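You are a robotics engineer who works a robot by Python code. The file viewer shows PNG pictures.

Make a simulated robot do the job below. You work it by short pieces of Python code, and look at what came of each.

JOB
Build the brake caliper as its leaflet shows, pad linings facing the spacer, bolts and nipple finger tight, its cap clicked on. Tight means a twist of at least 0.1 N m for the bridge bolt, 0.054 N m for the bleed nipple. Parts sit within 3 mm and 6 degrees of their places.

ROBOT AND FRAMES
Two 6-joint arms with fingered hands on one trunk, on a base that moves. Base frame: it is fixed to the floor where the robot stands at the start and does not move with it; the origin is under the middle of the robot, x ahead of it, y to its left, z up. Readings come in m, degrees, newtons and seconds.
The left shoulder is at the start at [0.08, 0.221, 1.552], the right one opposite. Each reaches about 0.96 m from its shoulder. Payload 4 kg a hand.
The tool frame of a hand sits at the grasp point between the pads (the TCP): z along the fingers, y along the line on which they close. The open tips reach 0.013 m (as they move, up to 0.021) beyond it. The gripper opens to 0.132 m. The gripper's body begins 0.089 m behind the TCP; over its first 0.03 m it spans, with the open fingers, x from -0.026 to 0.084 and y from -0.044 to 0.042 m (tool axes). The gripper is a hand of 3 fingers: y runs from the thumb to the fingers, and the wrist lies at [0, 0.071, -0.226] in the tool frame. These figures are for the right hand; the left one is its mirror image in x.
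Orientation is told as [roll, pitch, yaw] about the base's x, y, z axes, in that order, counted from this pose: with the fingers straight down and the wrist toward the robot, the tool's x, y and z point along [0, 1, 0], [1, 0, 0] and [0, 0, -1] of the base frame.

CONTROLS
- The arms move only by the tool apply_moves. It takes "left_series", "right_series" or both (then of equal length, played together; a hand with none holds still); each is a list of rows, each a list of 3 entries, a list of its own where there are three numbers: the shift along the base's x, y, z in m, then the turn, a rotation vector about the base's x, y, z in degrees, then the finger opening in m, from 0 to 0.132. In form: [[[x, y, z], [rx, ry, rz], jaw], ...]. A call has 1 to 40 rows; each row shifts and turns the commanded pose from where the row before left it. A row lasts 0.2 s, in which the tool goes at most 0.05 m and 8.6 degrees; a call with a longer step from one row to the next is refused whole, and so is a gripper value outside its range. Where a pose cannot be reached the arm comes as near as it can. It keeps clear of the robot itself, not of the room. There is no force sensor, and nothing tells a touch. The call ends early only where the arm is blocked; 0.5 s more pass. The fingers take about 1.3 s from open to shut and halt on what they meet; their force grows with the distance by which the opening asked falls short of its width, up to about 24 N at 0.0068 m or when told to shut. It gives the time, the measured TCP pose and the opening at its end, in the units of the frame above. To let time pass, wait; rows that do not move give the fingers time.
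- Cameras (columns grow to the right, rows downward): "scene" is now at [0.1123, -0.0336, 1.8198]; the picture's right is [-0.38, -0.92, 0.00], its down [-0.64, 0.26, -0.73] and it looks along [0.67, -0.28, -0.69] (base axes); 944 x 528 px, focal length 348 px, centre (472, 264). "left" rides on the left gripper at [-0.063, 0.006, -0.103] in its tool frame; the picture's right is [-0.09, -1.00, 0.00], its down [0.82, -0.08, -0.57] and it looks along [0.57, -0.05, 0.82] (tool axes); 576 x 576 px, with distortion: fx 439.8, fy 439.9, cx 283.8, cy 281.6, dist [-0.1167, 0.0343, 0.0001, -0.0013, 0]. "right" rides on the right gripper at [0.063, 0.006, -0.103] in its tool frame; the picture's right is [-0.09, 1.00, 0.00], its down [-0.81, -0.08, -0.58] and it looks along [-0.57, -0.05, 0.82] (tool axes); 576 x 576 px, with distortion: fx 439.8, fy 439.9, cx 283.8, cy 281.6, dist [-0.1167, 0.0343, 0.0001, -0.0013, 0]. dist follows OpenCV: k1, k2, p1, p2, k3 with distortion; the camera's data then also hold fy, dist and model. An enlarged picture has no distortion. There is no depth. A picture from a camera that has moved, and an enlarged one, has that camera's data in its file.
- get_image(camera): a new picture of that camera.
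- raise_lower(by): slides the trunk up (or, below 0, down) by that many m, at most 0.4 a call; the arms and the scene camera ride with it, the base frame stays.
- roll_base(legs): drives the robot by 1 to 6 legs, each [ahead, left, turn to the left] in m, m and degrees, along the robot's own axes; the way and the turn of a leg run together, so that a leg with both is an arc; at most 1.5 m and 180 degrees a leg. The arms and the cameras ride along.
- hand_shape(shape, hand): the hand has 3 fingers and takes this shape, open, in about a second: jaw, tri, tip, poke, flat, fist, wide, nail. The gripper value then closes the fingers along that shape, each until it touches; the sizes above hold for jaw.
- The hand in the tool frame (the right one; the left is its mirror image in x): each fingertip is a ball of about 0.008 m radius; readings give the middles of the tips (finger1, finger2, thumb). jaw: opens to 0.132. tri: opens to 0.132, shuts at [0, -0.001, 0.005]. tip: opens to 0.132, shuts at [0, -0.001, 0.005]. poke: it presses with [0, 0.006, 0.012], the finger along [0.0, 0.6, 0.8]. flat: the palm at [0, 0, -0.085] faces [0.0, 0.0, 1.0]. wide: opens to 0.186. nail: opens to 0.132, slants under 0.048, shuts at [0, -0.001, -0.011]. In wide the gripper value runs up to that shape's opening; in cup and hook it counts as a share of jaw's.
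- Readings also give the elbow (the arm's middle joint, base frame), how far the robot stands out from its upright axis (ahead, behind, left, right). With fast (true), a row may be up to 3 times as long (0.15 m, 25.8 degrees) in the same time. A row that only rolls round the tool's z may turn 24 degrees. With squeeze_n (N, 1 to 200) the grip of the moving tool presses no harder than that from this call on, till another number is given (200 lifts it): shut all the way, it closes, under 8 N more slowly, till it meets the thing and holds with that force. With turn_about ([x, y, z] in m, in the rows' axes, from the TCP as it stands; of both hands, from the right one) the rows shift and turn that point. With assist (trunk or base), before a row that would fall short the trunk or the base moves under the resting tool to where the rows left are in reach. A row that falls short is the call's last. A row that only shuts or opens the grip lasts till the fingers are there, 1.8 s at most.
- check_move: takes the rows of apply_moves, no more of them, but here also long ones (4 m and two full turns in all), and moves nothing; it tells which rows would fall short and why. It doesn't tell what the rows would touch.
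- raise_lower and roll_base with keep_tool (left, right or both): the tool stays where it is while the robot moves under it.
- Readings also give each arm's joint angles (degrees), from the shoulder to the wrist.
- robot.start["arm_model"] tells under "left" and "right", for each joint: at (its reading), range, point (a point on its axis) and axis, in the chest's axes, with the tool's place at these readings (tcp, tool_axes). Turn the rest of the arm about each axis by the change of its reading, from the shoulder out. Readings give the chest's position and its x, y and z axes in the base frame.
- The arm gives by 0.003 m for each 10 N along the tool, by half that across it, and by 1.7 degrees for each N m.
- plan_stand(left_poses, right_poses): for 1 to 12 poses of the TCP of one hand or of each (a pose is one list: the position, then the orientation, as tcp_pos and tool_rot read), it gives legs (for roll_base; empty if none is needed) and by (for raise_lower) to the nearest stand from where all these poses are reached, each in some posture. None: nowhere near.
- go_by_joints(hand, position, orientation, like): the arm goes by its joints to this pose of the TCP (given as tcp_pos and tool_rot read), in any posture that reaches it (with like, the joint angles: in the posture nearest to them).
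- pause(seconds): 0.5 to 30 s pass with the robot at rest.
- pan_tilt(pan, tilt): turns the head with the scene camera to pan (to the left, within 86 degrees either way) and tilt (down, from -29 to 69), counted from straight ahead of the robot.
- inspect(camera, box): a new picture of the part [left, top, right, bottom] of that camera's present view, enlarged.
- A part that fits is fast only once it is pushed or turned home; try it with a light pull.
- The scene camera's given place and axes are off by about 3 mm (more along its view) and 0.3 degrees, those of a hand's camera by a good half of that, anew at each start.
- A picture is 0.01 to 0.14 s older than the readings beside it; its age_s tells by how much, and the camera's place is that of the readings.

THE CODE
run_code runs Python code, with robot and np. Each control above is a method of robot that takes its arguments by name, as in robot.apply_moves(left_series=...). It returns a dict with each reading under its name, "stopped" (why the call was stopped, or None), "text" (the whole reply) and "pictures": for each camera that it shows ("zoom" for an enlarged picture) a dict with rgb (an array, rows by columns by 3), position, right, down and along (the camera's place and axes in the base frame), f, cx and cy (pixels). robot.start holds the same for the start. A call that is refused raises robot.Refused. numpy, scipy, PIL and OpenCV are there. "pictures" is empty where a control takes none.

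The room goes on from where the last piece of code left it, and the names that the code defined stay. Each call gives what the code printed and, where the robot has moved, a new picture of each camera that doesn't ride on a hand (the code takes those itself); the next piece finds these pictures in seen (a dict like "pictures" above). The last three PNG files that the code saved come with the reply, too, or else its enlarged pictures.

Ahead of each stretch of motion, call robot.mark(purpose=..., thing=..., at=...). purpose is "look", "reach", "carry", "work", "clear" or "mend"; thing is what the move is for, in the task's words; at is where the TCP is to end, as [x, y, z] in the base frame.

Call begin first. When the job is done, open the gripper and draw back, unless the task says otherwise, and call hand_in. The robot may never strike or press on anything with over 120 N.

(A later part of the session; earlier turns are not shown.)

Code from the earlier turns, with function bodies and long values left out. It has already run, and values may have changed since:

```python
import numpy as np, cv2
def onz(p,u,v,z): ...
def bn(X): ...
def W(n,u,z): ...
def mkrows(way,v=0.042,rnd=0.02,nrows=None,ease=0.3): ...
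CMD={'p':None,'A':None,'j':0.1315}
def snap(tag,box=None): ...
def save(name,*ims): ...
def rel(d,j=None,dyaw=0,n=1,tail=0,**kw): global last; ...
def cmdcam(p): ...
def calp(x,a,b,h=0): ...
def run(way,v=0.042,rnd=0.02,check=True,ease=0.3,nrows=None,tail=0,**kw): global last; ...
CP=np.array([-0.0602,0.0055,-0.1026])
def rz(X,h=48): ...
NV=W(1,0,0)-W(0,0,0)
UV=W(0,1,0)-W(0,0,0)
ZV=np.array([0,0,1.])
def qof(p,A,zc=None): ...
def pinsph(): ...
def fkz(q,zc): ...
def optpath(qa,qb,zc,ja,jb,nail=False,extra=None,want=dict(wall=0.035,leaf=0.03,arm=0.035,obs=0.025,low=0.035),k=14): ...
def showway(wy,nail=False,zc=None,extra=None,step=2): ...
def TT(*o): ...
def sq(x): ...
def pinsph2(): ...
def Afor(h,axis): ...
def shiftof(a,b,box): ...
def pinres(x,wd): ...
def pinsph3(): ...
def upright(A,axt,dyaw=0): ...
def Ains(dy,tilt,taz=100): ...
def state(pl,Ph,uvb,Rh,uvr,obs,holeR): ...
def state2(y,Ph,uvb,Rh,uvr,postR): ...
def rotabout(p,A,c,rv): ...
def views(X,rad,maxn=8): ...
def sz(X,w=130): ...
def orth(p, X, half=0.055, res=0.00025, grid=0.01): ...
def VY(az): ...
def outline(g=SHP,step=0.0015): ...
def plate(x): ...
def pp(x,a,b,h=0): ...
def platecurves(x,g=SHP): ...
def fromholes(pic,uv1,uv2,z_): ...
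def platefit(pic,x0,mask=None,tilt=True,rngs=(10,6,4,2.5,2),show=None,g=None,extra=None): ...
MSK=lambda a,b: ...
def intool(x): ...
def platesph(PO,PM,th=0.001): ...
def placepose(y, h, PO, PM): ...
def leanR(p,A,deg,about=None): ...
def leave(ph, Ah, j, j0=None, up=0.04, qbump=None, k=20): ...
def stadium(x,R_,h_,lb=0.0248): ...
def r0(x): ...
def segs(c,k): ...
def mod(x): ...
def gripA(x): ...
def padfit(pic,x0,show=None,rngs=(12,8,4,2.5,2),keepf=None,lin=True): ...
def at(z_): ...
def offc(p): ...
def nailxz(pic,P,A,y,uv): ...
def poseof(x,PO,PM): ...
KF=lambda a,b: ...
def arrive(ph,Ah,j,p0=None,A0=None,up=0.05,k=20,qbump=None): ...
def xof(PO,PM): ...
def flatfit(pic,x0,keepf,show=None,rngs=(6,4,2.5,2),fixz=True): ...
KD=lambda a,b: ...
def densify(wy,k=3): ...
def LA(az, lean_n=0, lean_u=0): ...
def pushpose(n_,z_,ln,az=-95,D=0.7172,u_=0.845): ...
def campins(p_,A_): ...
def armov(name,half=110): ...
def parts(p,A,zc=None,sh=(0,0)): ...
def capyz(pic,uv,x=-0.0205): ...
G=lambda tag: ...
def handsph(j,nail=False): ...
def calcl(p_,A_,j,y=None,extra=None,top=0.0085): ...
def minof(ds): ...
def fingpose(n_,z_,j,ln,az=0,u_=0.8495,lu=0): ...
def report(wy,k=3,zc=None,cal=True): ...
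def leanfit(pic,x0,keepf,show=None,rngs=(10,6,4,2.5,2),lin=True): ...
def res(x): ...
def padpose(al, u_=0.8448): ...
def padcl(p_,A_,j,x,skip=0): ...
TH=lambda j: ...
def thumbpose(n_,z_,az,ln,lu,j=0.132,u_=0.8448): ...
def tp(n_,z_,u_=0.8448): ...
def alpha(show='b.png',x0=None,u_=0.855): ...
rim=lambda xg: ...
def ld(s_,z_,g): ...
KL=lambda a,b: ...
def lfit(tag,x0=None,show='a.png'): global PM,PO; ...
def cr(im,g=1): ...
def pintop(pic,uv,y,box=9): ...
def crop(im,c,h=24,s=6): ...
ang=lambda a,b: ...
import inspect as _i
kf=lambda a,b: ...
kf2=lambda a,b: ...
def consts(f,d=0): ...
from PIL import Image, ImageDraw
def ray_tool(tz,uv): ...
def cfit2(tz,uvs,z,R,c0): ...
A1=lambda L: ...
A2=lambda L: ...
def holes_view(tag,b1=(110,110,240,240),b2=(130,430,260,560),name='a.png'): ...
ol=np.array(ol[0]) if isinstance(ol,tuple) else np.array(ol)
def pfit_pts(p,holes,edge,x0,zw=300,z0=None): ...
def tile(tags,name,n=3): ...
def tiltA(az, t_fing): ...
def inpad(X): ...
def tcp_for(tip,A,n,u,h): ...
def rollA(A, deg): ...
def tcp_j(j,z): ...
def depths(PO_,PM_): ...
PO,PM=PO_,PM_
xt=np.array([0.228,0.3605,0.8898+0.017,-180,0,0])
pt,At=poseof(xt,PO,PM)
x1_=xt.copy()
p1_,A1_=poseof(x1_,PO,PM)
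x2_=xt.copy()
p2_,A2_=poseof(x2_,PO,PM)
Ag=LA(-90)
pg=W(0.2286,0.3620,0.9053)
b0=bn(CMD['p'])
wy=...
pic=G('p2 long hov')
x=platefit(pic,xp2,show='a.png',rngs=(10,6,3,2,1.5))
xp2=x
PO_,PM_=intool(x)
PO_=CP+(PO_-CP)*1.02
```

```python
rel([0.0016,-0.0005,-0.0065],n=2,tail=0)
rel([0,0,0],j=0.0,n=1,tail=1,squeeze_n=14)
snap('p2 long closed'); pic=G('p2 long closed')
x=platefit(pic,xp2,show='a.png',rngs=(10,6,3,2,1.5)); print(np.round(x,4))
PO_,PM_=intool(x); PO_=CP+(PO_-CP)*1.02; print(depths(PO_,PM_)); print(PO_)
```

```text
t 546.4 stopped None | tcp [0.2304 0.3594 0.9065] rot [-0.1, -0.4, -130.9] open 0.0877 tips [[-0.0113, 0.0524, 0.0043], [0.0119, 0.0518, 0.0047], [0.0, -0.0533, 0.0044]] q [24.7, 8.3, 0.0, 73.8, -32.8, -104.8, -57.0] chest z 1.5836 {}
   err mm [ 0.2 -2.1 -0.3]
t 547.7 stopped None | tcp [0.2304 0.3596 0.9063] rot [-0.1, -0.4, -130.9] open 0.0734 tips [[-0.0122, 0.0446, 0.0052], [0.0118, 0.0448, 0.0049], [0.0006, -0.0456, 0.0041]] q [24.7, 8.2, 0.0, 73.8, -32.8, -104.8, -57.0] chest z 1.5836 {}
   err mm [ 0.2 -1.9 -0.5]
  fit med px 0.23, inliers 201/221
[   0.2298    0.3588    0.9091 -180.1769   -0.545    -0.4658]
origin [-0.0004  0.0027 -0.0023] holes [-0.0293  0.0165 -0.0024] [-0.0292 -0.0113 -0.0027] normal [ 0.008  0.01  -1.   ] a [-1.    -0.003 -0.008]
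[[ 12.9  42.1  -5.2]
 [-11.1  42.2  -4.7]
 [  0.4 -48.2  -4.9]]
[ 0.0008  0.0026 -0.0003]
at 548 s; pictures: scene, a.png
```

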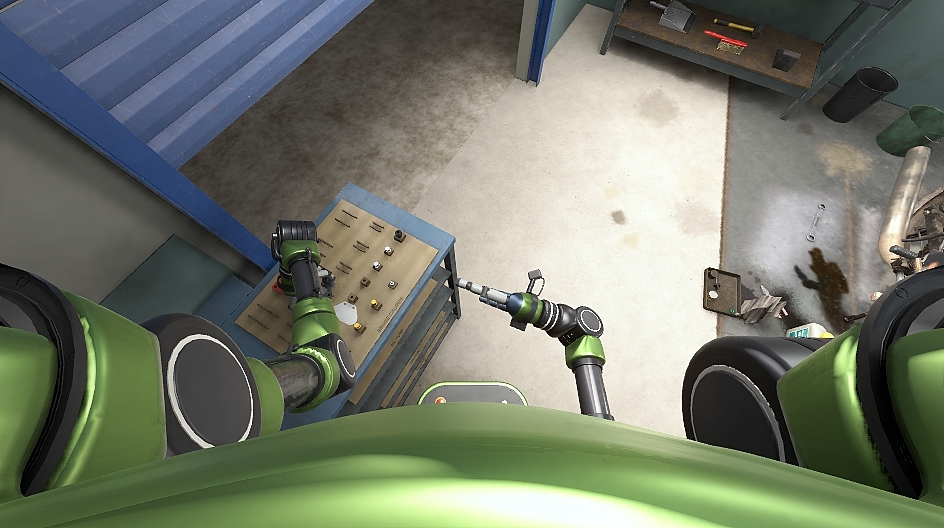

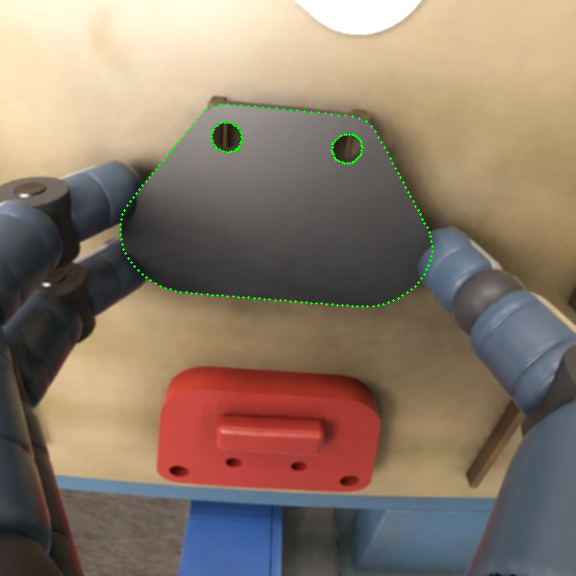

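```python
PO,PM=PO_,PM_
yq=np.array([0.3520,0.8196,0.9333,-0.004])
ph,Ah=placepose(yq,0.056,PO,PM); ph=ph+NV*(-0.0004)+UV*(-0.0016)
print(bn(ph),np.round(Ah,3))
b0=bn(CMD['p'])
w14=[(W(b0[0],b0[1]+0.002,0.928),CMD['A'],0.0),(W(0.25,0.44,0.955),LA(-90),0.0)]
w14b=[(W(0.315,0.62,0.982),LA(-75),0.0),(W(0.362,0.755,0.997),LA(-42),0.0),(W(0.366,0.805,0.997),LA(-10),0.0),(W(0.362,0.816,0.997),LA(35),0.0),(W(0.354,0.8185,0.996),LA(80),0.0),(ph,Ah,0.0)]
report([(p,A,0.074) for p,A,j in w14+w14b],k=2)
robot.mark(purpose='carry',thing='second pad',at=[float(v) for v in ph])
run(w14,v=0.026,tail=0)
snap('p2 mid'); pic=G('p2 mid')
x=platefit(pic,xof(CP+(PO-CP)/1.02,PM),show='a.png',rngs=(6,3,2,1.5))
PO_,PM_=intool(x); PO_=CP+(PO_-CP)*1.02; print(depths(PO_,PM_)); print(PO_)
```

```text
[0.3524 0.8154 0.989 ] [[-0.76   0.65   0.   ]
 [ 0.65   0.76   0.013]
 [ 0.008  0.01  -1.   ]]
q6 [106, 108, 107, 106, 104, 101, 105, 107, 110, 111, 111, 110, 112, 109, 107, 105]
D [614, 606, 588, 572, 570, 586, 620, 663, 685, 705, 716, 719, 710, 695, 692, 688]
fore [246, 246, 232, 209, 137, 97, 61, 52, 63, 88, 108, 114, 89, 65, 59, 53]
{'house': 0.0454, 'stack': 0.037, 'pins': 0.0151, 'posts': 0.0188, 'boss': 0.0601, 'ears': 0.0497, 'base': 0.0749, 'rib': 0.0956, 'board': 0.0075, 'wall': 0.0291}
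t 549.4 stopped None | tcp [0.2509 0.4394 0.9538] rot [0.0, -0.4, -130.9] open 0.0734 tips [[-0.0122, 0.0446, 0.0052], [0.0118, 0.0448, 0.0049], [0.0006, -0.0456, 0.0041]] q [35.6, 3.4, 0.0, 88.0, -37.3, -106.1, -71.8] chest z 1.5836 {}
   err mm (n,u,z) [ 0.9 -0.6 -1.2] rows 6
  fit med px 0.20, inliers 200/221
origin [-0.0002  0.0031 -0.002 ] holes [-0.0291  0.0169 -0.0018] [-0.029  -0.0109 -0.002 ] normal [-0.005  0.006 -1.   ] a [-1.    -0.004  0.005]
[[ 13.1  41.7  -4.9]
 [-10.9  41.8  -4.7]
 [  0.6 -48.6  -4.4]]
[ 0.001  0.003 -0.   ]
at 549 s; pictures: scene, a.png
```

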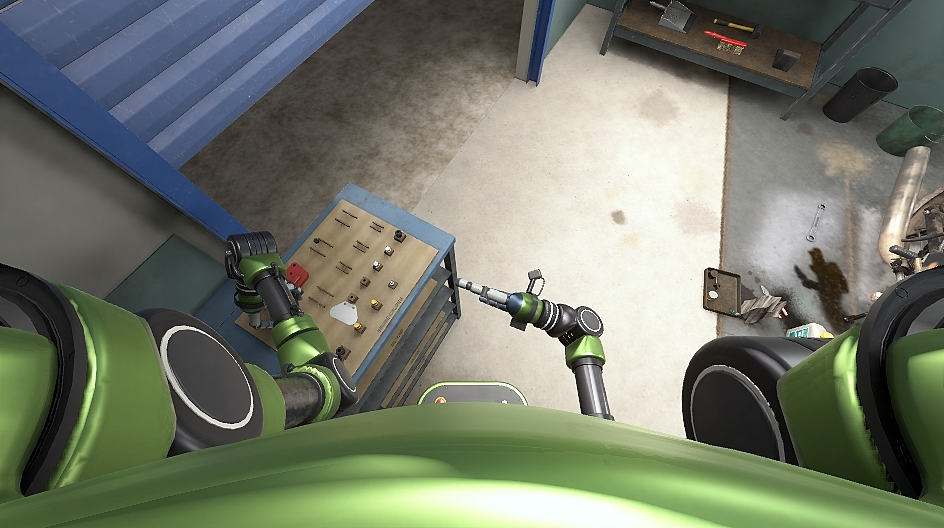

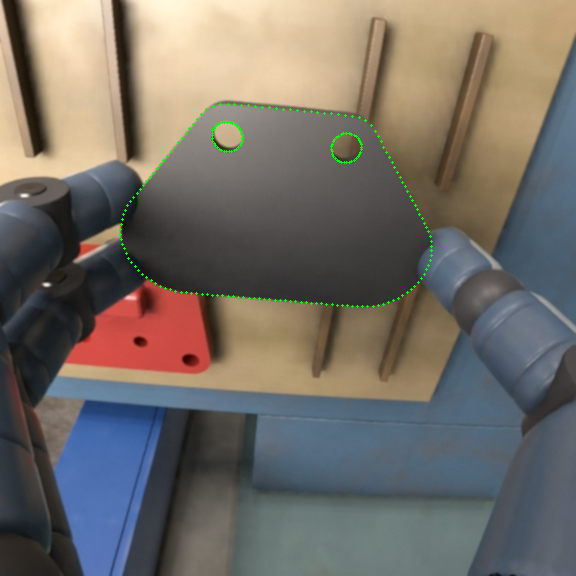

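```python
PO,PM=PO_,PM_
ph,Ah=placepose(yq,0.056,PO,PM); ph=ph+NV*(-0.0004)+UV*(-0.0016)
w14b=[(W(0.315,0.62,0.982),LA(-75),0.0),(W(0.361,0.755,0.997),LA(-42),0.0),(W(0.363,0.804,0.998),LA(-10),0.0),(W(0.360,0.815,0.998),LA(35),0.0),(W(0.354,0.816,0.996),LA(80),0.0),(ph,Ah,0.0)]
report([(p,A,0.074) for p,A,j in w14b],k=3,cal=False)
run(w14b,v=0.034,tail=1)
snap('p2 cal hov'); snap('p2 cal z',[200,60,380,240]); save('a.png',G('p2 cal hov')['rgb']); save('b.png',G('p2 cal z')['rgb'])
```

```text
q6 [105, 103, 101, 104, 106, 107, 110, 111, 112, 113, 113, 112, 113, 112, 109, 108, 106, 105]
D [569, 574, 586, 608, 633, 662, 676, 689, 702, 710, 715, 716, 712, 704, 694, 691, 689, 686]
fore [159, 118, 97, 71, 53, 51, 57, 67, 83, 96, 105, 106, 93, 78, 63, 59, 55, 51]
t 556.3 stopped None | tcp [0.353  0.8153 0.9888] rot [-0.3, -0.5, 49.4] open 0.0 tips [[-0.0124, 0.0034, 0.0035], [0.0119, 0.0037, 0.0053], [0.0008, -0.0024, 0.0015]] q [96.4, 35.0, 0.0, 47.5, 32.2, -105.6, 55.7] chest z 1.5823 {}
   err mm (n,u,z) [ 0.4  0.3 -0.5] rows 29
at 556 s; pictures: scene, a.png, b.png
```

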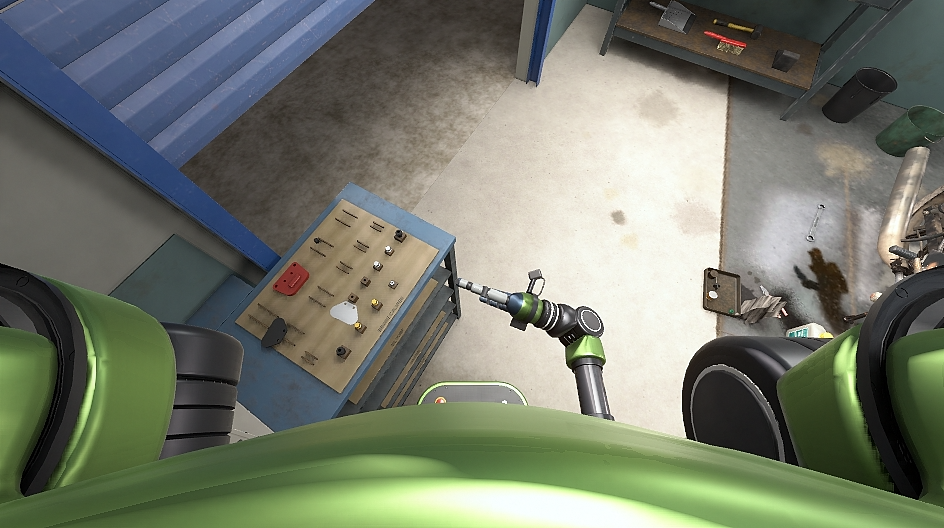

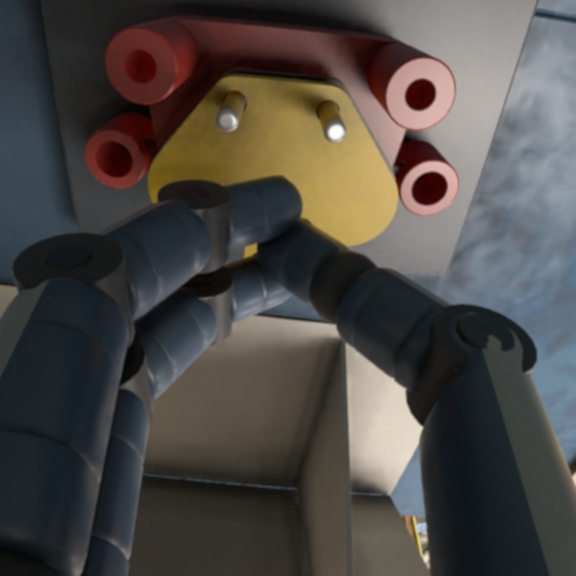

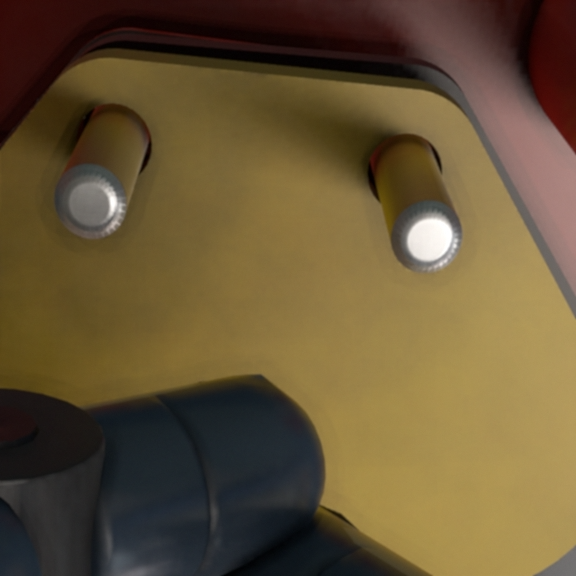

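```python
s=sz(W(0.27,0.51,0.895),w=70); save('a.png',s['rgb']); P2s=s
a=rz(W(0.27,0.51,0.895),h=55); save('b.png',a['rgb']); P2r=a
print(np.round(bn(onz(s,472,264,0.9)),4))
```

```text
[0.2688 0.5084 0.9   ]
at 556 s; pictures: a.png, b.png
```

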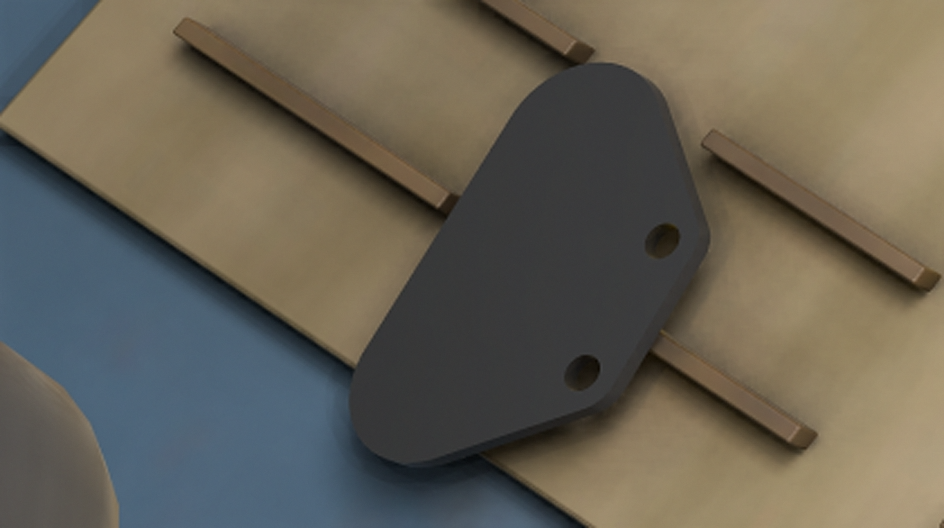

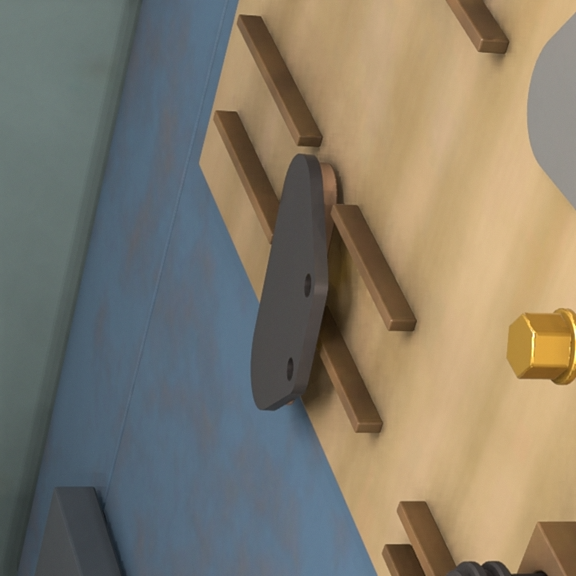

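```python
def crops(tags,box,name,sc=4):
    ims=[np.array(Image.fromarray(G(t)['rgb']).convert('RGB').crop(box).resize(((box[2]-box[0])*sc,(box[3]-box[1])*sc),Image.BICUBIC)) for t in tags]
    Image.fromarray(np.concatenate(ims,1)).save(name)
crops(['p2 long closed','p2 mid','long closed','long mid'],(390,205,490,305),'a.png')
crops(['p2 long closed','p2 mid','long closed','long mid'],(70,150,170,310),'b.png')
import dis,io
b=io.StringIO(); dis.dis(run,file=b); t=b.getvalue()
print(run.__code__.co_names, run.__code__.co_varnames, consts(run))
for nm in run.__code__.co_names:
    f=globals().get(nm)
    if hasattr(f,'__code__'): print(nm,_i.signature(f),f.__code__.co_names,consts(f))
```

```text
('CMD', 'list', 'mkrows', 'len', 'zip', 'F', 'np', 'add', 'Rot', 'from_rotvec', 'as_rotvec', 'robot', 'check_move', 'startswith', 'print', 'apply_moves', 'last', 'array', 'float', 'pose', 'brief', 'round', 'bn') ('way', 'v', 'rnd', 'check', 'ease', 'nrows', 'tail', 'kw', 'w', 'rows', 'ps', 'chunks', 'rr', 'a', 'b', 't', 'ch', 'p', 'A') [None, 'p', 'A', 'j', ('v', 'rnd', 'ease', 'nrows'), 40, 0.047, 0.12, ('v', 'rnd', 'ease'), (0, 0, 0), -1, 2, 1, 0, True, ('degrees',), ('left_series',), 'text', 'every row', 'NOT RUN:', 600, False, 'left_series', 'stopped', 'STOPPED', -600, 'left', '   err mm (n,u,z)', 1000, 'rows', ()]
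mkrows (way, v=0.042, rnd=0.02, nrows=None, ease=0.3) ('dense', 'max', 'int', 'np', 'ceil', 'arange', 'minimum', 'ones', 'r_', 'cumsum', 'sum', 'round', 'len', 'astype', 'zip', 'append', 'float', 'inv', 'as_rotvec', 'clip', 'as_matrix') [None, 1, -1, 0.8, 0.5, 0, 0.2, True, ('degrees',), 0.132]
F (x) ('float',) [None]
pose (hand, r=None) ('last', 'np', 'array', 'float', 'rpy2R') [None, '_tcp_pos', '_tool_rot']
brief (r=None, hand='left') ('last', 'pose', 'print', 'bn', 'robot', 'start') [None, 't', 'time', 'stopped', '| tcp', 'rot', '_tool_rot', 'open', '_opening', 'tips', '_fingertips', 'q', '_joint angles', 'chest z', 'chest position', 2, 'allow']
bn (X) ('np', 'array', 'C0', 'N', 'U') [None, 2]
at 556 s; pictures: a.png, b.png
```

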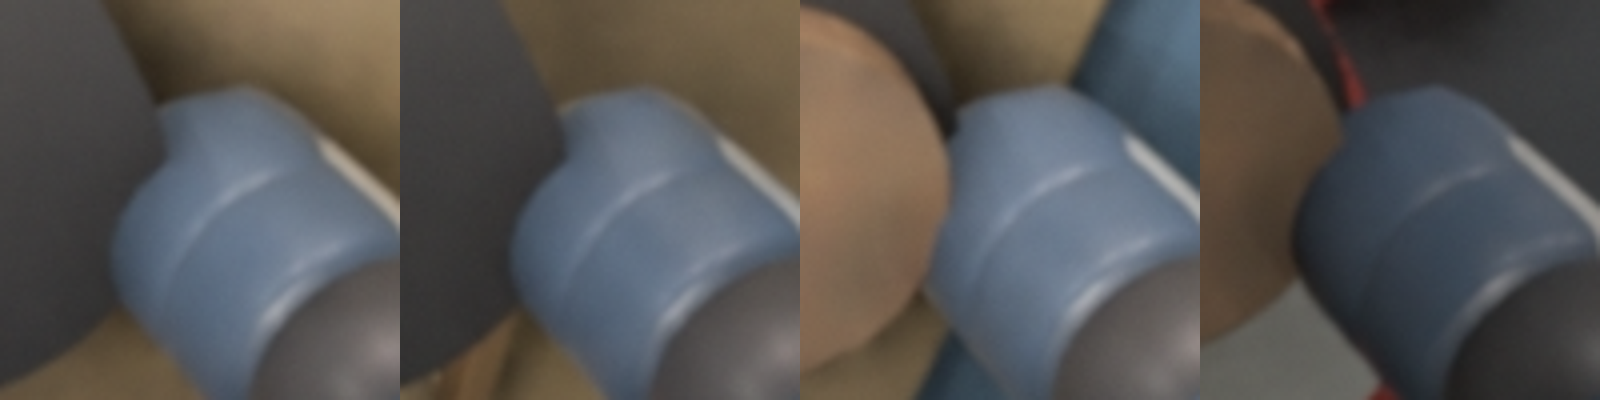

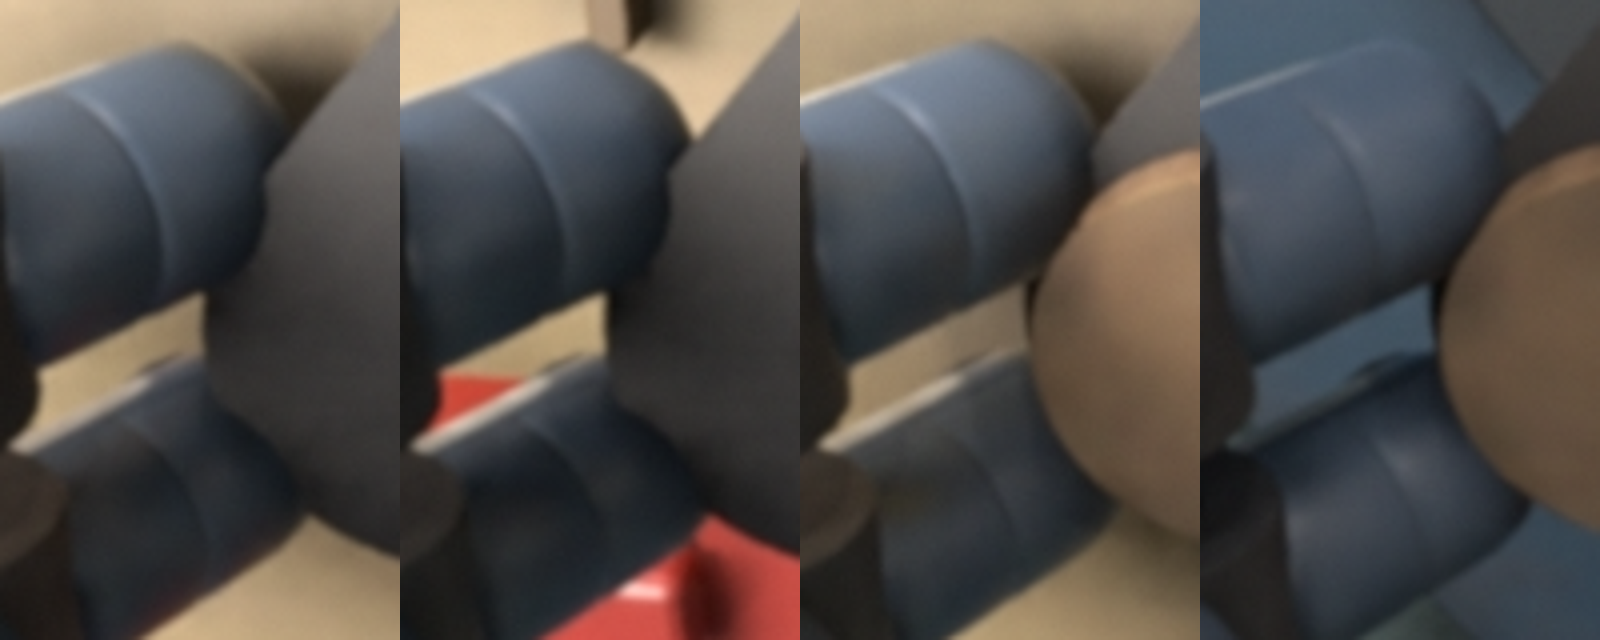

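```python
tg=['long closed','long lifted','long turned','long mid','long hov cal','pad1 down']
crops(tg,(390,190,490,305),'a.png',sc=3)
crops(tg,(70,150,170,310),'b.png',sc=3)
for t in tg:
    p=G(t); print(t,{k:(np.round(bn(p[k]),3) if k=='cmdp' else p[k]) for k in p if k in('cmdp','t','time','j')}, list(p.keys()) if t==tg[0] else '')
```

```text
long closed {} ['position', 'right', 'down', 'along', 'f', 'cx', 'cy', 'fy', 'dist', 'model', 'age_s', 'rgb', 'tcp', 'A', 'cmd', 'cmdA', 'tag', 'tips']
long lifted {} 
long turned {} 
long mid {} 
long hov cal {} 
pad1 down {}
at 556 s; pictures: a.png, b.png
```

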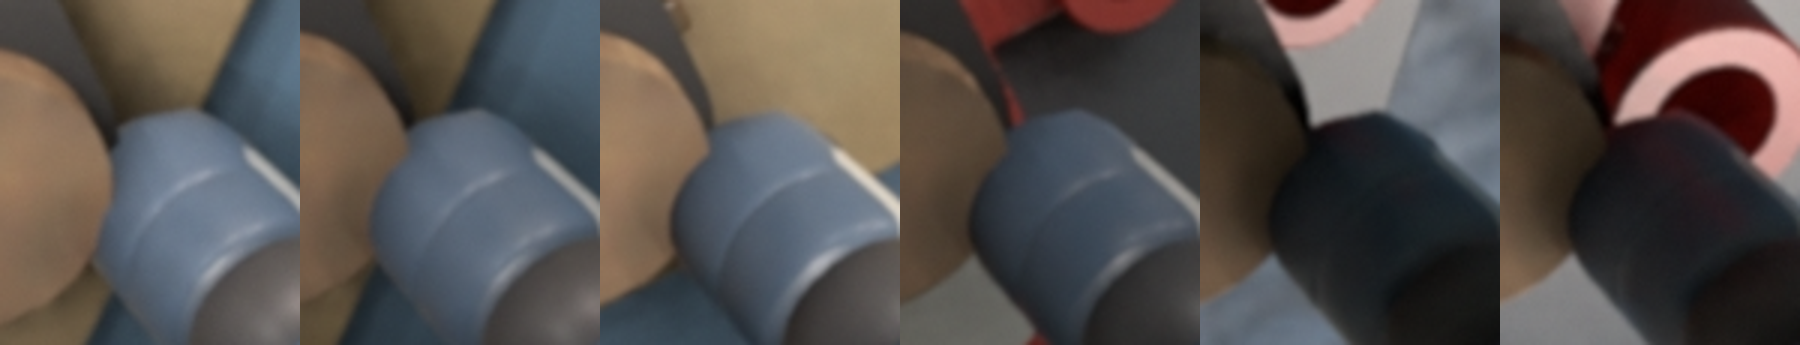

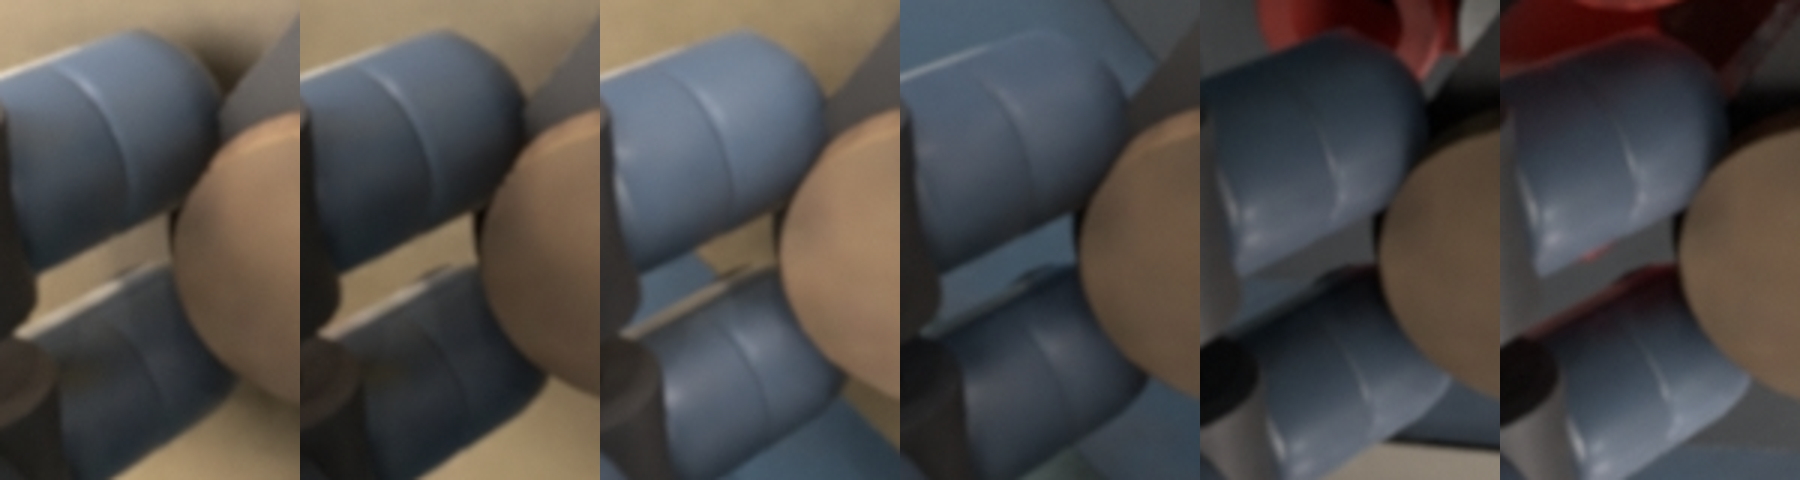

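```python
x,e=pfit_pts(P2s,[(1,(661,241)),(-1,(582,372))],[(605,63),(560,74),(520,108),(450,215),(360,365),(350,415),(375,452),(420,463),(510,430),(595,398),(650,335),(705,235),(690,170),(660,90)],np.array([0.265,0.51,0.9012,-178,0,-6]),zw=1500)
print(np.round(x,4),e); xp2=x
Ah2=tiltA(x[3],-2.6); g=bn(pp(x,0.0146,0)); h2=W(g[0]+0.003,g[1],0.932)
w15=[(W(0.355,0.816,0.997),LA(75),0.02),(W(0.360,0.815,0.998),LA(35),0.035),(W(0.363,0.804,0.998),LA(-10),0.045),(W(0.361,0.755,0.997),LA(-42),0.055),(W(0.315,0.62,0.985),LA(-80),0.06),(W(0.28,0.54,0.968),LA(-130),0.06),(h2+ZV*0.012,Ah2,0.06),(h2,Ah2,0.06)]
report(w15,k=2)
print([round(parts(p,A)['hand'],3) for p,A,j in densify(w15,2)], qof(h2,Ah2,1.585))
```

```text
[   0.2623    0.5037    0.9017 -170.7718   -1.7856   -6.4928] 5.470027233174733
q6 [109, 111, 114, 114, 114, 112, 111, 107, 104, 99, 87, 74, 61, 49, 48, 47]
D [690, 695, 707, 713, 710, 700, 680, 660, 614, 578, 548, 526, 514, 508, 513, 518]
fore [57, 66, 84, 100, 96, 80, 59, 49, 60, 97, 106, 127, 138, 139, 139, 138]
{'house': 0.0492, 'stack': 0.0407, 'pins': 0.01, 'posts': 0.0205, 'boss': 0.0611, 'ears': 0.0599, 'base': 0.0776, 'rib': 0.099, 'board': -0.0533, 'wall': 0.0321}
[np.float64(0.115), np.float64(0.116), np.float64(0.119), np.float64(0.121), np.float64(0.123), np.float64(0.124), np.float64(0.125), np.float64(0.125), np.float64(0.106), np.float64(0.097), np.float64(0.107), np.float64(0.128), np.float64(0.138), np.float64(0.145), np.float64(0.146), np.float64(0.146)] [  49.1486  -12.9851    0.       99.7635  -18.6684  -47.2316 -152.1676]
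at 556 s; pictures: none, as the robot has not moved
```

```python
Ah2=tiltA(-174,-2.6)
w15[-1]=(h2,Ah2,0.06); w15[-2]=(h2+ZV*0.012,Ah2,0.06)
robot.mark(purpose='mend',thing='second pad',at=[float(v) for v in h2])
run(w15,v=0.045,tail=1)
snap('p2 re hov'); pic=G('p2 re hov'); save('b.png',pic['rgb'])
x=platefit(pic,np.array([0.267,0.504,0.9012,-174,0,-6]),show='a.png',rngs=(16,10,6,3,2,1.5)); print(np.round(x,4)); xp2=x
```

```text
t 564.5 stopped None | tcp [0.2516 0.5007 0.9318] rot [-0.3, 2.2, 145.2] open 0.0591 tips [[-0.0127, 0.0386, 0.0049], [0.0124, 0.0381, 0.0057], [0.0003, -0.0392, 0.0038]] q [51.0, -13.0, 0.0, 100.2, -13.9, -46.8, -159.4] chest z 1.5829 {}
   err mm (n,u,z) [ 0.7 -0.6 -0.2] rows 38
  fit med px 0.26, inliers 202/221
[   0.267     0.5061    0.9021 -170.687    -0.2771   -6.0926]
at 565 s; pictures: scene, b.png, a.png
```

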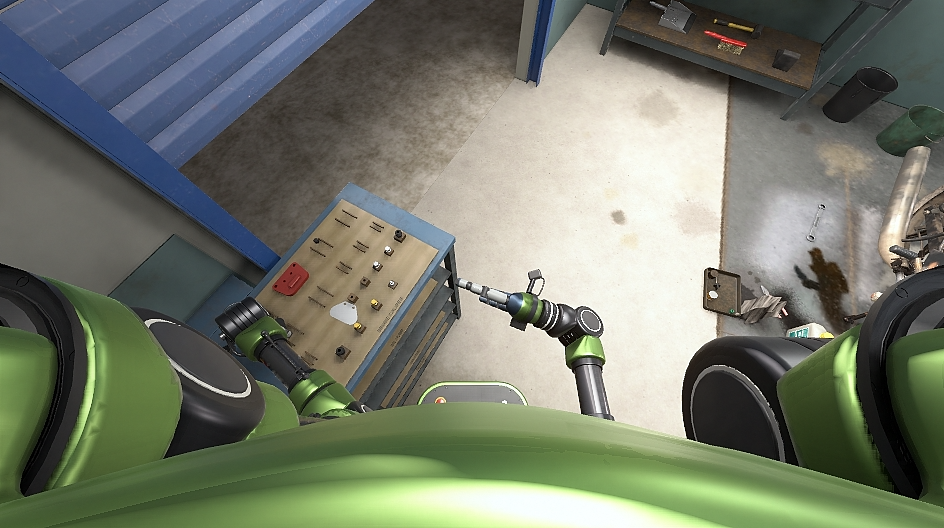

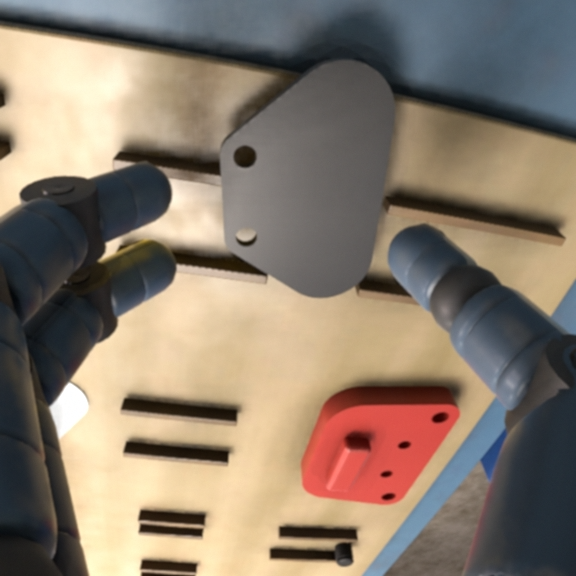

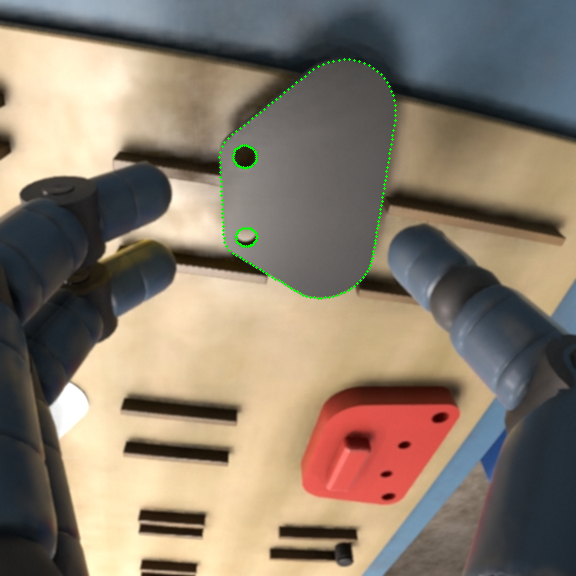

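```python
pc=cmdcam(pic); O,M=plate(xp2)
snap('p2 re z',[100,120,420,300]); save('a.png',G('p2 re z')['rgb'])
for nm,uv in dict(f1=(118,162),f2=(215,179),b1=(390,209),b2=(560,240)).items():
    X=onz(pc,*uv,0.8995); print(nm,np.round(bn(X),4),np.round(inpad(X),4))
PO_,PM_=intool(xp2); PO_=CP+(PO_-CP)*(1+0.0021/(PO_[2]-CP[2])); xw=xof(PO_,PM_); print(np.round(xw,4))
th=np.radians(7.6)
PMb=np.c_[[0,np.cos(th),-np.sin(th)],[1,0,0],[0,-np.sin(th),-np.cos(th)]]; POb=np.array([0.004,-0.0144,0.0074])
print(np.linalg.det(PMb))
pg,Ag=poseof(xw,POb,PMb); print(np.round(bn(pg),4),np.round(Ag,3),qof(pg,Ag,1.585))
for nm,t in dict(B=[-0.012,0.038,0.005],A=[0.012,0.038,0.005],T=[0,-0.039,0.0038]).items(): print(nm,np.round(bn(pg+Ag@np.array(t)),4))
```

```text
f1 [0.1973 0.5048 0.8995] [ 0.0683 -0.01   -0.0099]
f2 [0.2283 0.5041 0.8995] [ 0.038  -0.0043 -0.0067]
b1 [0.288  0.5039 0.8995] [-0.0206  0.0056 -0.0004]
b2 [0.3576 0.5042 0.8995] [-0.0889  0.0165  0.007 ]
origin [-0.003  -0.0151  0.0306] holes [0.0125 0.0126 0.0264] [-0.0153  0.0142  0.0262] normal [-0.001 -0.151 -0.988] a [ 0.058  0.987 -0.151]
[   0.2675    0.5052    0.9    -170.6722   -0.2779   -6.0926]
0.9999999999999999
[0.2525 0.5068 0.907 ] [[-0.518 -0.855  0.025]
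 [-0.855  0.518 -0.009]
 [-0.005 -0.026 -1.   ]] [  50.5497  -11.3732    0.       94.2732  -18.2265  -44.2426 -152.7216]
B [0.2132 0.5125 0.9011]
A [0.2171 0.4888 0.901 ]
T [0.291  0.5131 0.9043]
at 565 s; pictures: a.png
```

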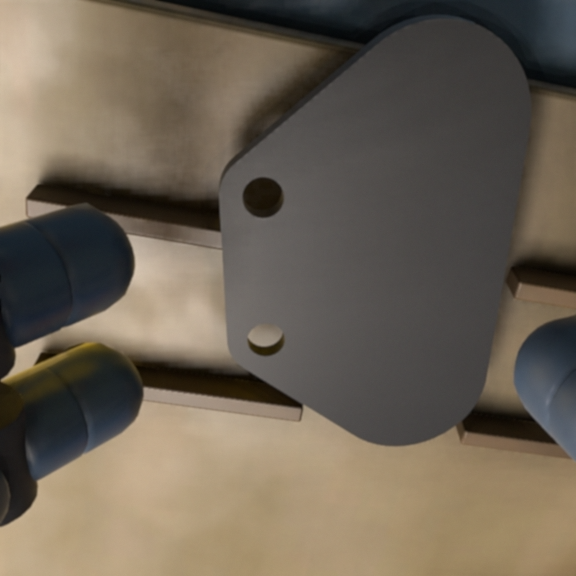

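```python
POb=np.array([0.0035,-0.0144,0.0074]); pg,Ag=poseof(xw,POb,PMb)
robot.mark(purpose='reach',thing='second pad',at=[float(v) for v in pg])
run([(pg+ZV*0.014,Ag,0.06),(pg+ZV*0.001,Ag,0.06)],v=0.012,tail=2)
snap('p2 re low'); pic=G('p2 re low')
x=platefit(pic,xp2,show='a.png',rngs=(8,5,3,2,1.5)); print(np.round(x,4)); xp2=x
PO_,PM_=intool(x); PO_=CP+(PO_-CP)*1.02; print(PO_); print(depths(PO_,PM_))
```

```text
t 565.8 stopped None | tcp [0.2519 0.5054 0.9071] rot [-0.7, 1.4, 148.7] open 0.0591 tips [[-0.0127, 0.0386, 0.0049], [0.0124, 0.0381, 0.0057], [0.0003, -0.0392, 0.0038]] q [51.1, -11.4, 0.0, 94.9, -17.6, -45.0, -153.8] chest z 1.5829 {}
   err mm (n,u,z) [-0.7 -0.9 -0.9] rows 6
  fit med px 0.25, inliers 210/221
[   0.2675    0.5059    0.9021 -170.8592   -0.1955   -5.8738]
origin [ 0.0028 -0.0146  0.0063] holes [0.0166 0.0142 0.0025] [-0.0112  0.0141  0.0026] normal [-0.001 -0.128 -0.992] a [-0.003  0.992 -0.128]
[ 0.004  -0.015   0.0084]
[[ 53.6 -16.6  -3.4]
 [ 52.9   8.5  -4.1]
 [-23.4  -3.8   7.7]]
at 566 s; pictures: scene, a.png
```

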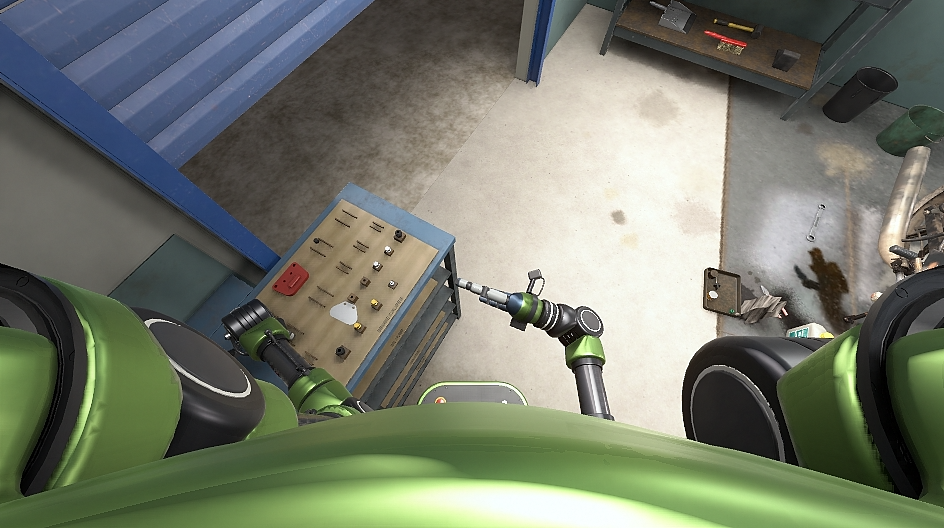

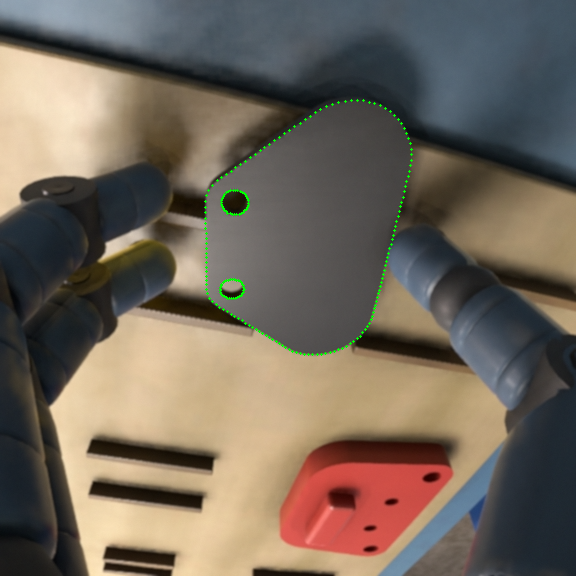

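```python
rel([0,0,-0.001],j=0.053,n=1,tail=0,squeeze_n=18)
rel([0,0,0],j=0.0,n=1,tail=1,squeeze_n=18)
def pcheck(tag,x0=None,show='a.png',rngs=(8,5,3,2,1.5)):
    snap(tag); pic=G(tag)
    x=platefit(pic,xof(CP+(PO-CP)/1.02,PM) if x0 is None else x0,show=show,rngs=rngs)
    a,b=intool(x); a=CP+(a-CP)*1.02; print('PO',np.round(a,4)); print(depths(a,b))
    return a,b
PO,PM=pcheck('p2 re closed',xp2)
```

```text
t 566.8 stopped None | tcp [0.2527 0.5057 0.9072] rot [-0.5, 1.4, 148.7] open 0.0532 tips [[-0.0122, 0.0339, 0.0052], [0.012, 0.0336, 0.005], [0.0005, -0.0366, 0.0044]] q [51.0, -11.4, 0.0, 94.7, -17.7, -44.8, -153.7] chest z 1.5829 {}
   err mm [ 0.1 -0.6  0.2]
t 568.2 stopped None | tcp [0.2519 0.5051 0.9068] rot [-0.5, 1.6, 148.7] open 0.0396 tips [[-0.0121, 0.0272, 0.0051], [0.0114, 0.0261, 0.005], [-0.0004, -0.0297, 0.0042]] q [51.0, -11.5, 0.0, 94.9, -17.8, -44.8, -153.6] chest z 1.5829 {}
   err mm [-0.6 -1.1 -0.2]
  fit med px 0.22, inliers 191/221
origin [ 0.0025 -0.0156  0.0061] holes [0.0163 0.013  0.0016] [-0.0115  0.0129  0.0017] normal [-0.003 -0.157 -0.988] a [-0.003  0.988 -0.157]
PO [ 0.0037 -0.016   0.0083]
[[ 43.3 -15.7  -3.6]
 [ 42.1   7.8  -3.4]
 [-12.8  -4.1   6.2]]
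at 568 s; pictures: scene, a.png
```

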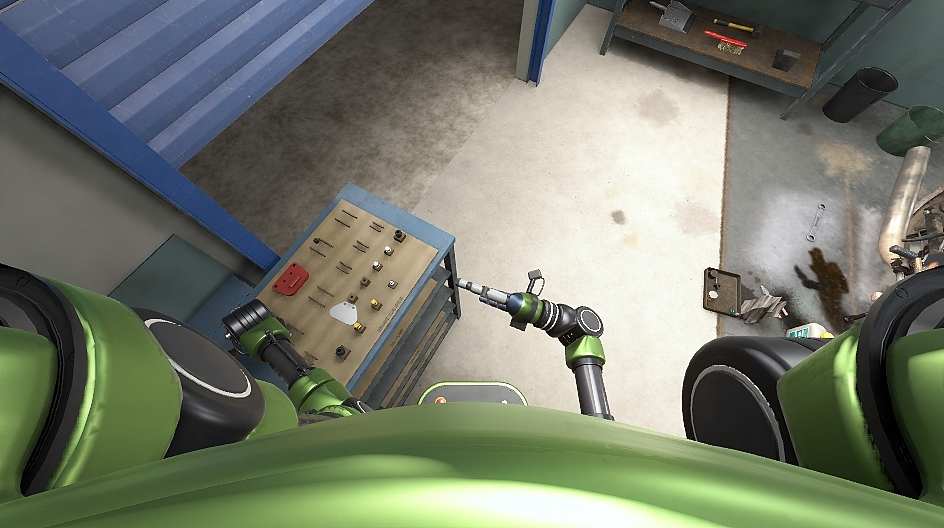

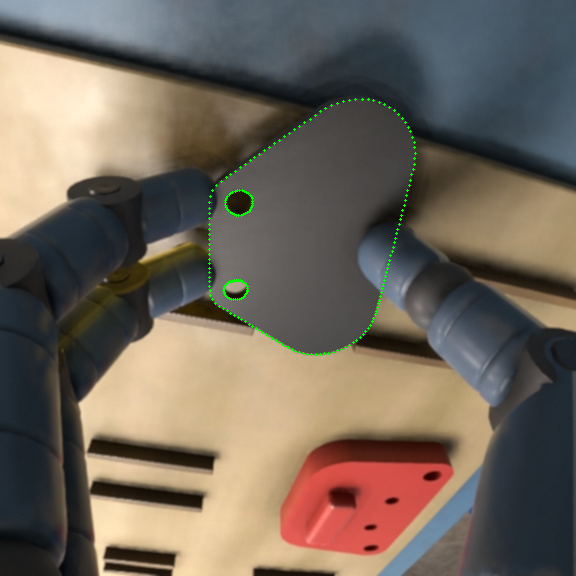

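```python
robot.mark(purpose='carry',thing='second pad',at=[float(v) for v in W(0.366,0.818,0.99)])
rel([0,0,0.012],n=3,tail=0)
PO,PM=pcheck('p2 re lift',show=None)
last=robot.pause(seconds=4); print(last['left_opening'])
PO,PM=pcheck('p2 re hold')
```

```text
t 569.4 stopped None | tcp [0.2519 0.5044 0.9189] rot [-0.5, 1.4, 148.5] open 0.0393 tips [[-0.0122, 0.025, 0.0049], [0.0117, 0.0243, 0.0046], [-0.0004, -0.0297, 0.0042]] q [51.0, -11.9, 0.0, 97.2, -17.1, -46.8, -154.5] chest z 1.5829 {}
   err mm [-0.6 -1.9 -0.1]
  fit med px 0.25, inliers 195/221
origin [ 0.0024 -0.0158  0.0063] holes [0.0163 0.0127 0.0015] [-0.0115  0.0127  0.0015] normal [ 0.    -0.166 -0.986] a [-0.001  0.986 -0.166]
PO [ 0.0036 -0.0162  0.0085]
[[ 41.3 -15.8  -3.3]
 [ 40.6   8.1  -2.9]
 [-12.6  -4.1   6.4]]
0.0393
  fit med px 0.25, inliers 193/221
origin [ 0.0024 -0.0158  0.0063] holes [0.0163 0.0127 0.0015] [-0.0115  0.0127  0.0015] normal [-0.    -0.166 -0.986] a [-0.001  0.986 -0.166]
PO [ 0.0036 -0.0162  0.0085]
[[ 41.3 -15.8  -3.3]
 [ 40.6   8.1  -2.9]
 [-12.5  -4.    6.5]]
at 573 s; pictures: scene, a.png
```

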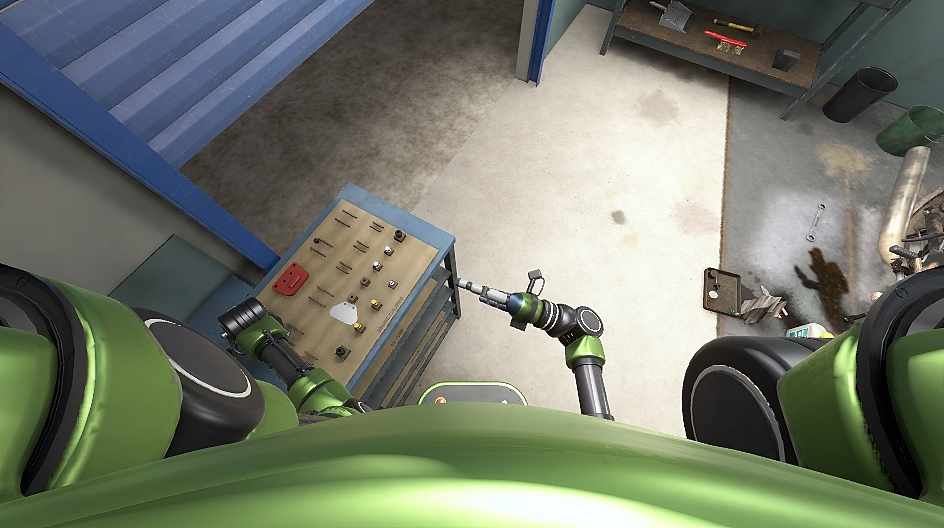

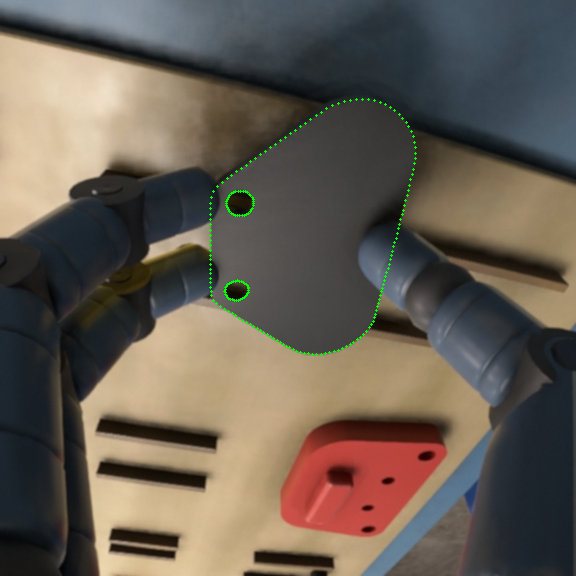

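```python
padpts=np.array([[a,b,h] for a,b in ol[::3] for h in (0,-0.004)]+[[0.0155*np.cos(t),np.sign(np.sin(t))*0.0248+0.0155*np.sin(t),-0.009] for t in np.linspace(0.01,2*np.pi-0.01,24)]+[[s*0.0155,b,-0.009] for s in(1,-1) for b in(-0.012,0,0.012)])
def padcl(p,A,PO,PM,pts=padpts,y=yq,top=0.0225):
    X=p+(A@(PO[:,None]+PM@pts.T)).T
    B=np.array([bn(x) for x in X])-np.array(y[:3])
    def cyl(a,b,R,h):
        r=np.hypot(B[:,0]-a,B[:,1]-b)-R; dz=B[:,2]-h
        return np.min(np.where(r<0,dz,np.where(dz<0,r,np.hypot(r,dz))))
    return dict(pins=min(cyl(0.0289,s*0.0139,0.005,0.044) for s in(1,-1)),posts=min(cyl(0.0388,s*0.0378,0.0095,0.033) for s in(1,-1)),stack=min(cyl(0,b,0.03,top) for b in(-0.015,0,0.015)))
yq0=np.array([0.3526,0.8190,0.9335,-0.003])
def padpose(h,tilt,off=(0,0),az=0,y=yq0):
    # hole line top at height h, pad tilted front-down by tilt
    x=np.array([0,0,0,az+np.degrees(y[3]),0,-tilt]); O,M=plate(x)
    hole=calp(y,0.0289,0,h)+NV*off[0]+UV*off[1]
    x[:3]=bn(hole-M[:,0]*0.0289); return poseof(x,PO,PM)
for tilt in (0,3,5,7,9.5):
    for h in (0.056,0.044):
        p,A=padpose(h,tilt); r=parts(p,A)
        print(tilt,h,np.round(bn(p),4),None if r is None else (round(r['q6'],1),round(r['D'],3),round(r['fore'],3)),{k:round(v,3) for k,v in calcl(p,A,0.04).items() if k in('wall','posts')})
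```

```text
0 0.056 [0.37   0.8153 0.9952] None {'posts': np.float64(0.017), 'wall': np.float64(-0.013)}
0 0.044 [0.37   0.8153 0.9832] None {'posts': np.float64(0.008), 'wall': np.float64(-0.013)}
3 0.056 [0.3697 0.8153 0.9946] None {'posts': np.float64(0.018), 'wall': np.float64(-0.001)}
3 0.044 [0.3697 0.8153 0.9826] None {'posts': np.float64(0.009), 'wall': np.float64(-0.001)}
5 0.056 [0.3696 0.8153 0.9942] None {'posts': np.float64(0.018), 'wall': np.float64(0.007)}
5 0.044 [0.3696 0.8153 0.9822] None {'posts': np.float64(0.009), 'wall': np.float64(0.007)}
7 0.056 [0.3694 0.8153 0.9937] None {'posts': np.float64(0.019), 'wall': np.float64(0.014)}
7 0.044 [0.3694 0.8153 0.9817] None {'posts': np.float64(0.01), 'wall': np.float64(0.014)}
9.5 0.056 [0.3692 0.8153 0.9932] (np.float64(106.6), np.float64(0.719), np.float64(0.117)) {'posts': np.float64(0.02), 'wall': np.float64(0.024)}
9.5 0.044 [0.3692 0.8153 0.9812] None {'posts': np.float64(0.01), 'wall': np.float64(0.024)}
at 573 s; pictures: none, as the robot has not moved
```

```python
pinoff=(-0.0004,-0.0016)
for h in (0.07,0.076,0.082):
    p,A=padpose(h,7,pinoff); r=parts(p,A,zc=1.583); print(h,np.round(bn(p),4),None if r is None else (round(r['q6'],1),round(r['D'],3)))
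ph,Ah=padpose(0.076,7,pinoff)
b0=bn(CMD['p'])
w16=[(W(b0[0]+0.006,b0[1]+0.004,0.945),tiltA(-166,-2.5),0.0),(W(0.288,0.555,0.968),tiltA(-125,-2.5),0.0),(W(0.325,0.63,0.988),tiltA(-82,-2.5),0.0),(W(0.364,0.755,1.008),tiltA(-42,-2.5),0.0),(W(0.370,0.800,1.013),tiltA(-15,-2.5),0.0),(ph,Ah,0.0)]
report([(p,A,0.04) for p,A,j in w16],k=3,zc=1.583)
print(minof([padcl(p,A,PO,PM) for p,A,j in densify(w16,3)]))
rows_=mkrows([(CMD['p'],CMD['A'],0.0)]+w16,v=0.026); print(len(rows_[0]) if isinstance(rows_,tuple) else len(rows_))
```

```text
0.07 [0.369  0.8137 1.0077] (np.float64(108.2), np.float64(0.72))
0.076 [0.369  0.8137 1.0137] (np.float64(111.9), np.float64(0.717))
0.082 [0.369  0.8137 1.0197] (np.float64(114.3), np.float64(0.715))
q6 [48, 49, 51, 58, 66, 75, 82, 90, 97, 102, 106, 109, 111, 113, 113, 113, 113, 111]
D [525, 519, 513, 517, 524, 534, 549, 566, 586, 609, 635, 664, 678, 691, 703, 708, 713, 717]
fore [134, 135, 136, 136, 129, 122, 111, 105, 99, 76, 60, 59, 65, 77, 95, 103, 113, 124]
{'house': 0.065, 'stack': 0.058, 'pins': 0.027, 'posts': 0.0322, 'boss': 0.0811, 'ears': 0.0651, 'base': 0.086, 'rib': 0.1099, 'board': -0.0472, 'wall': 0.0149}
{'pins': 0.0134, 'posts': 0.0259, 'stack': 0.0328}
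51
at 573 s; pictures: none, as the robot has not moved
```

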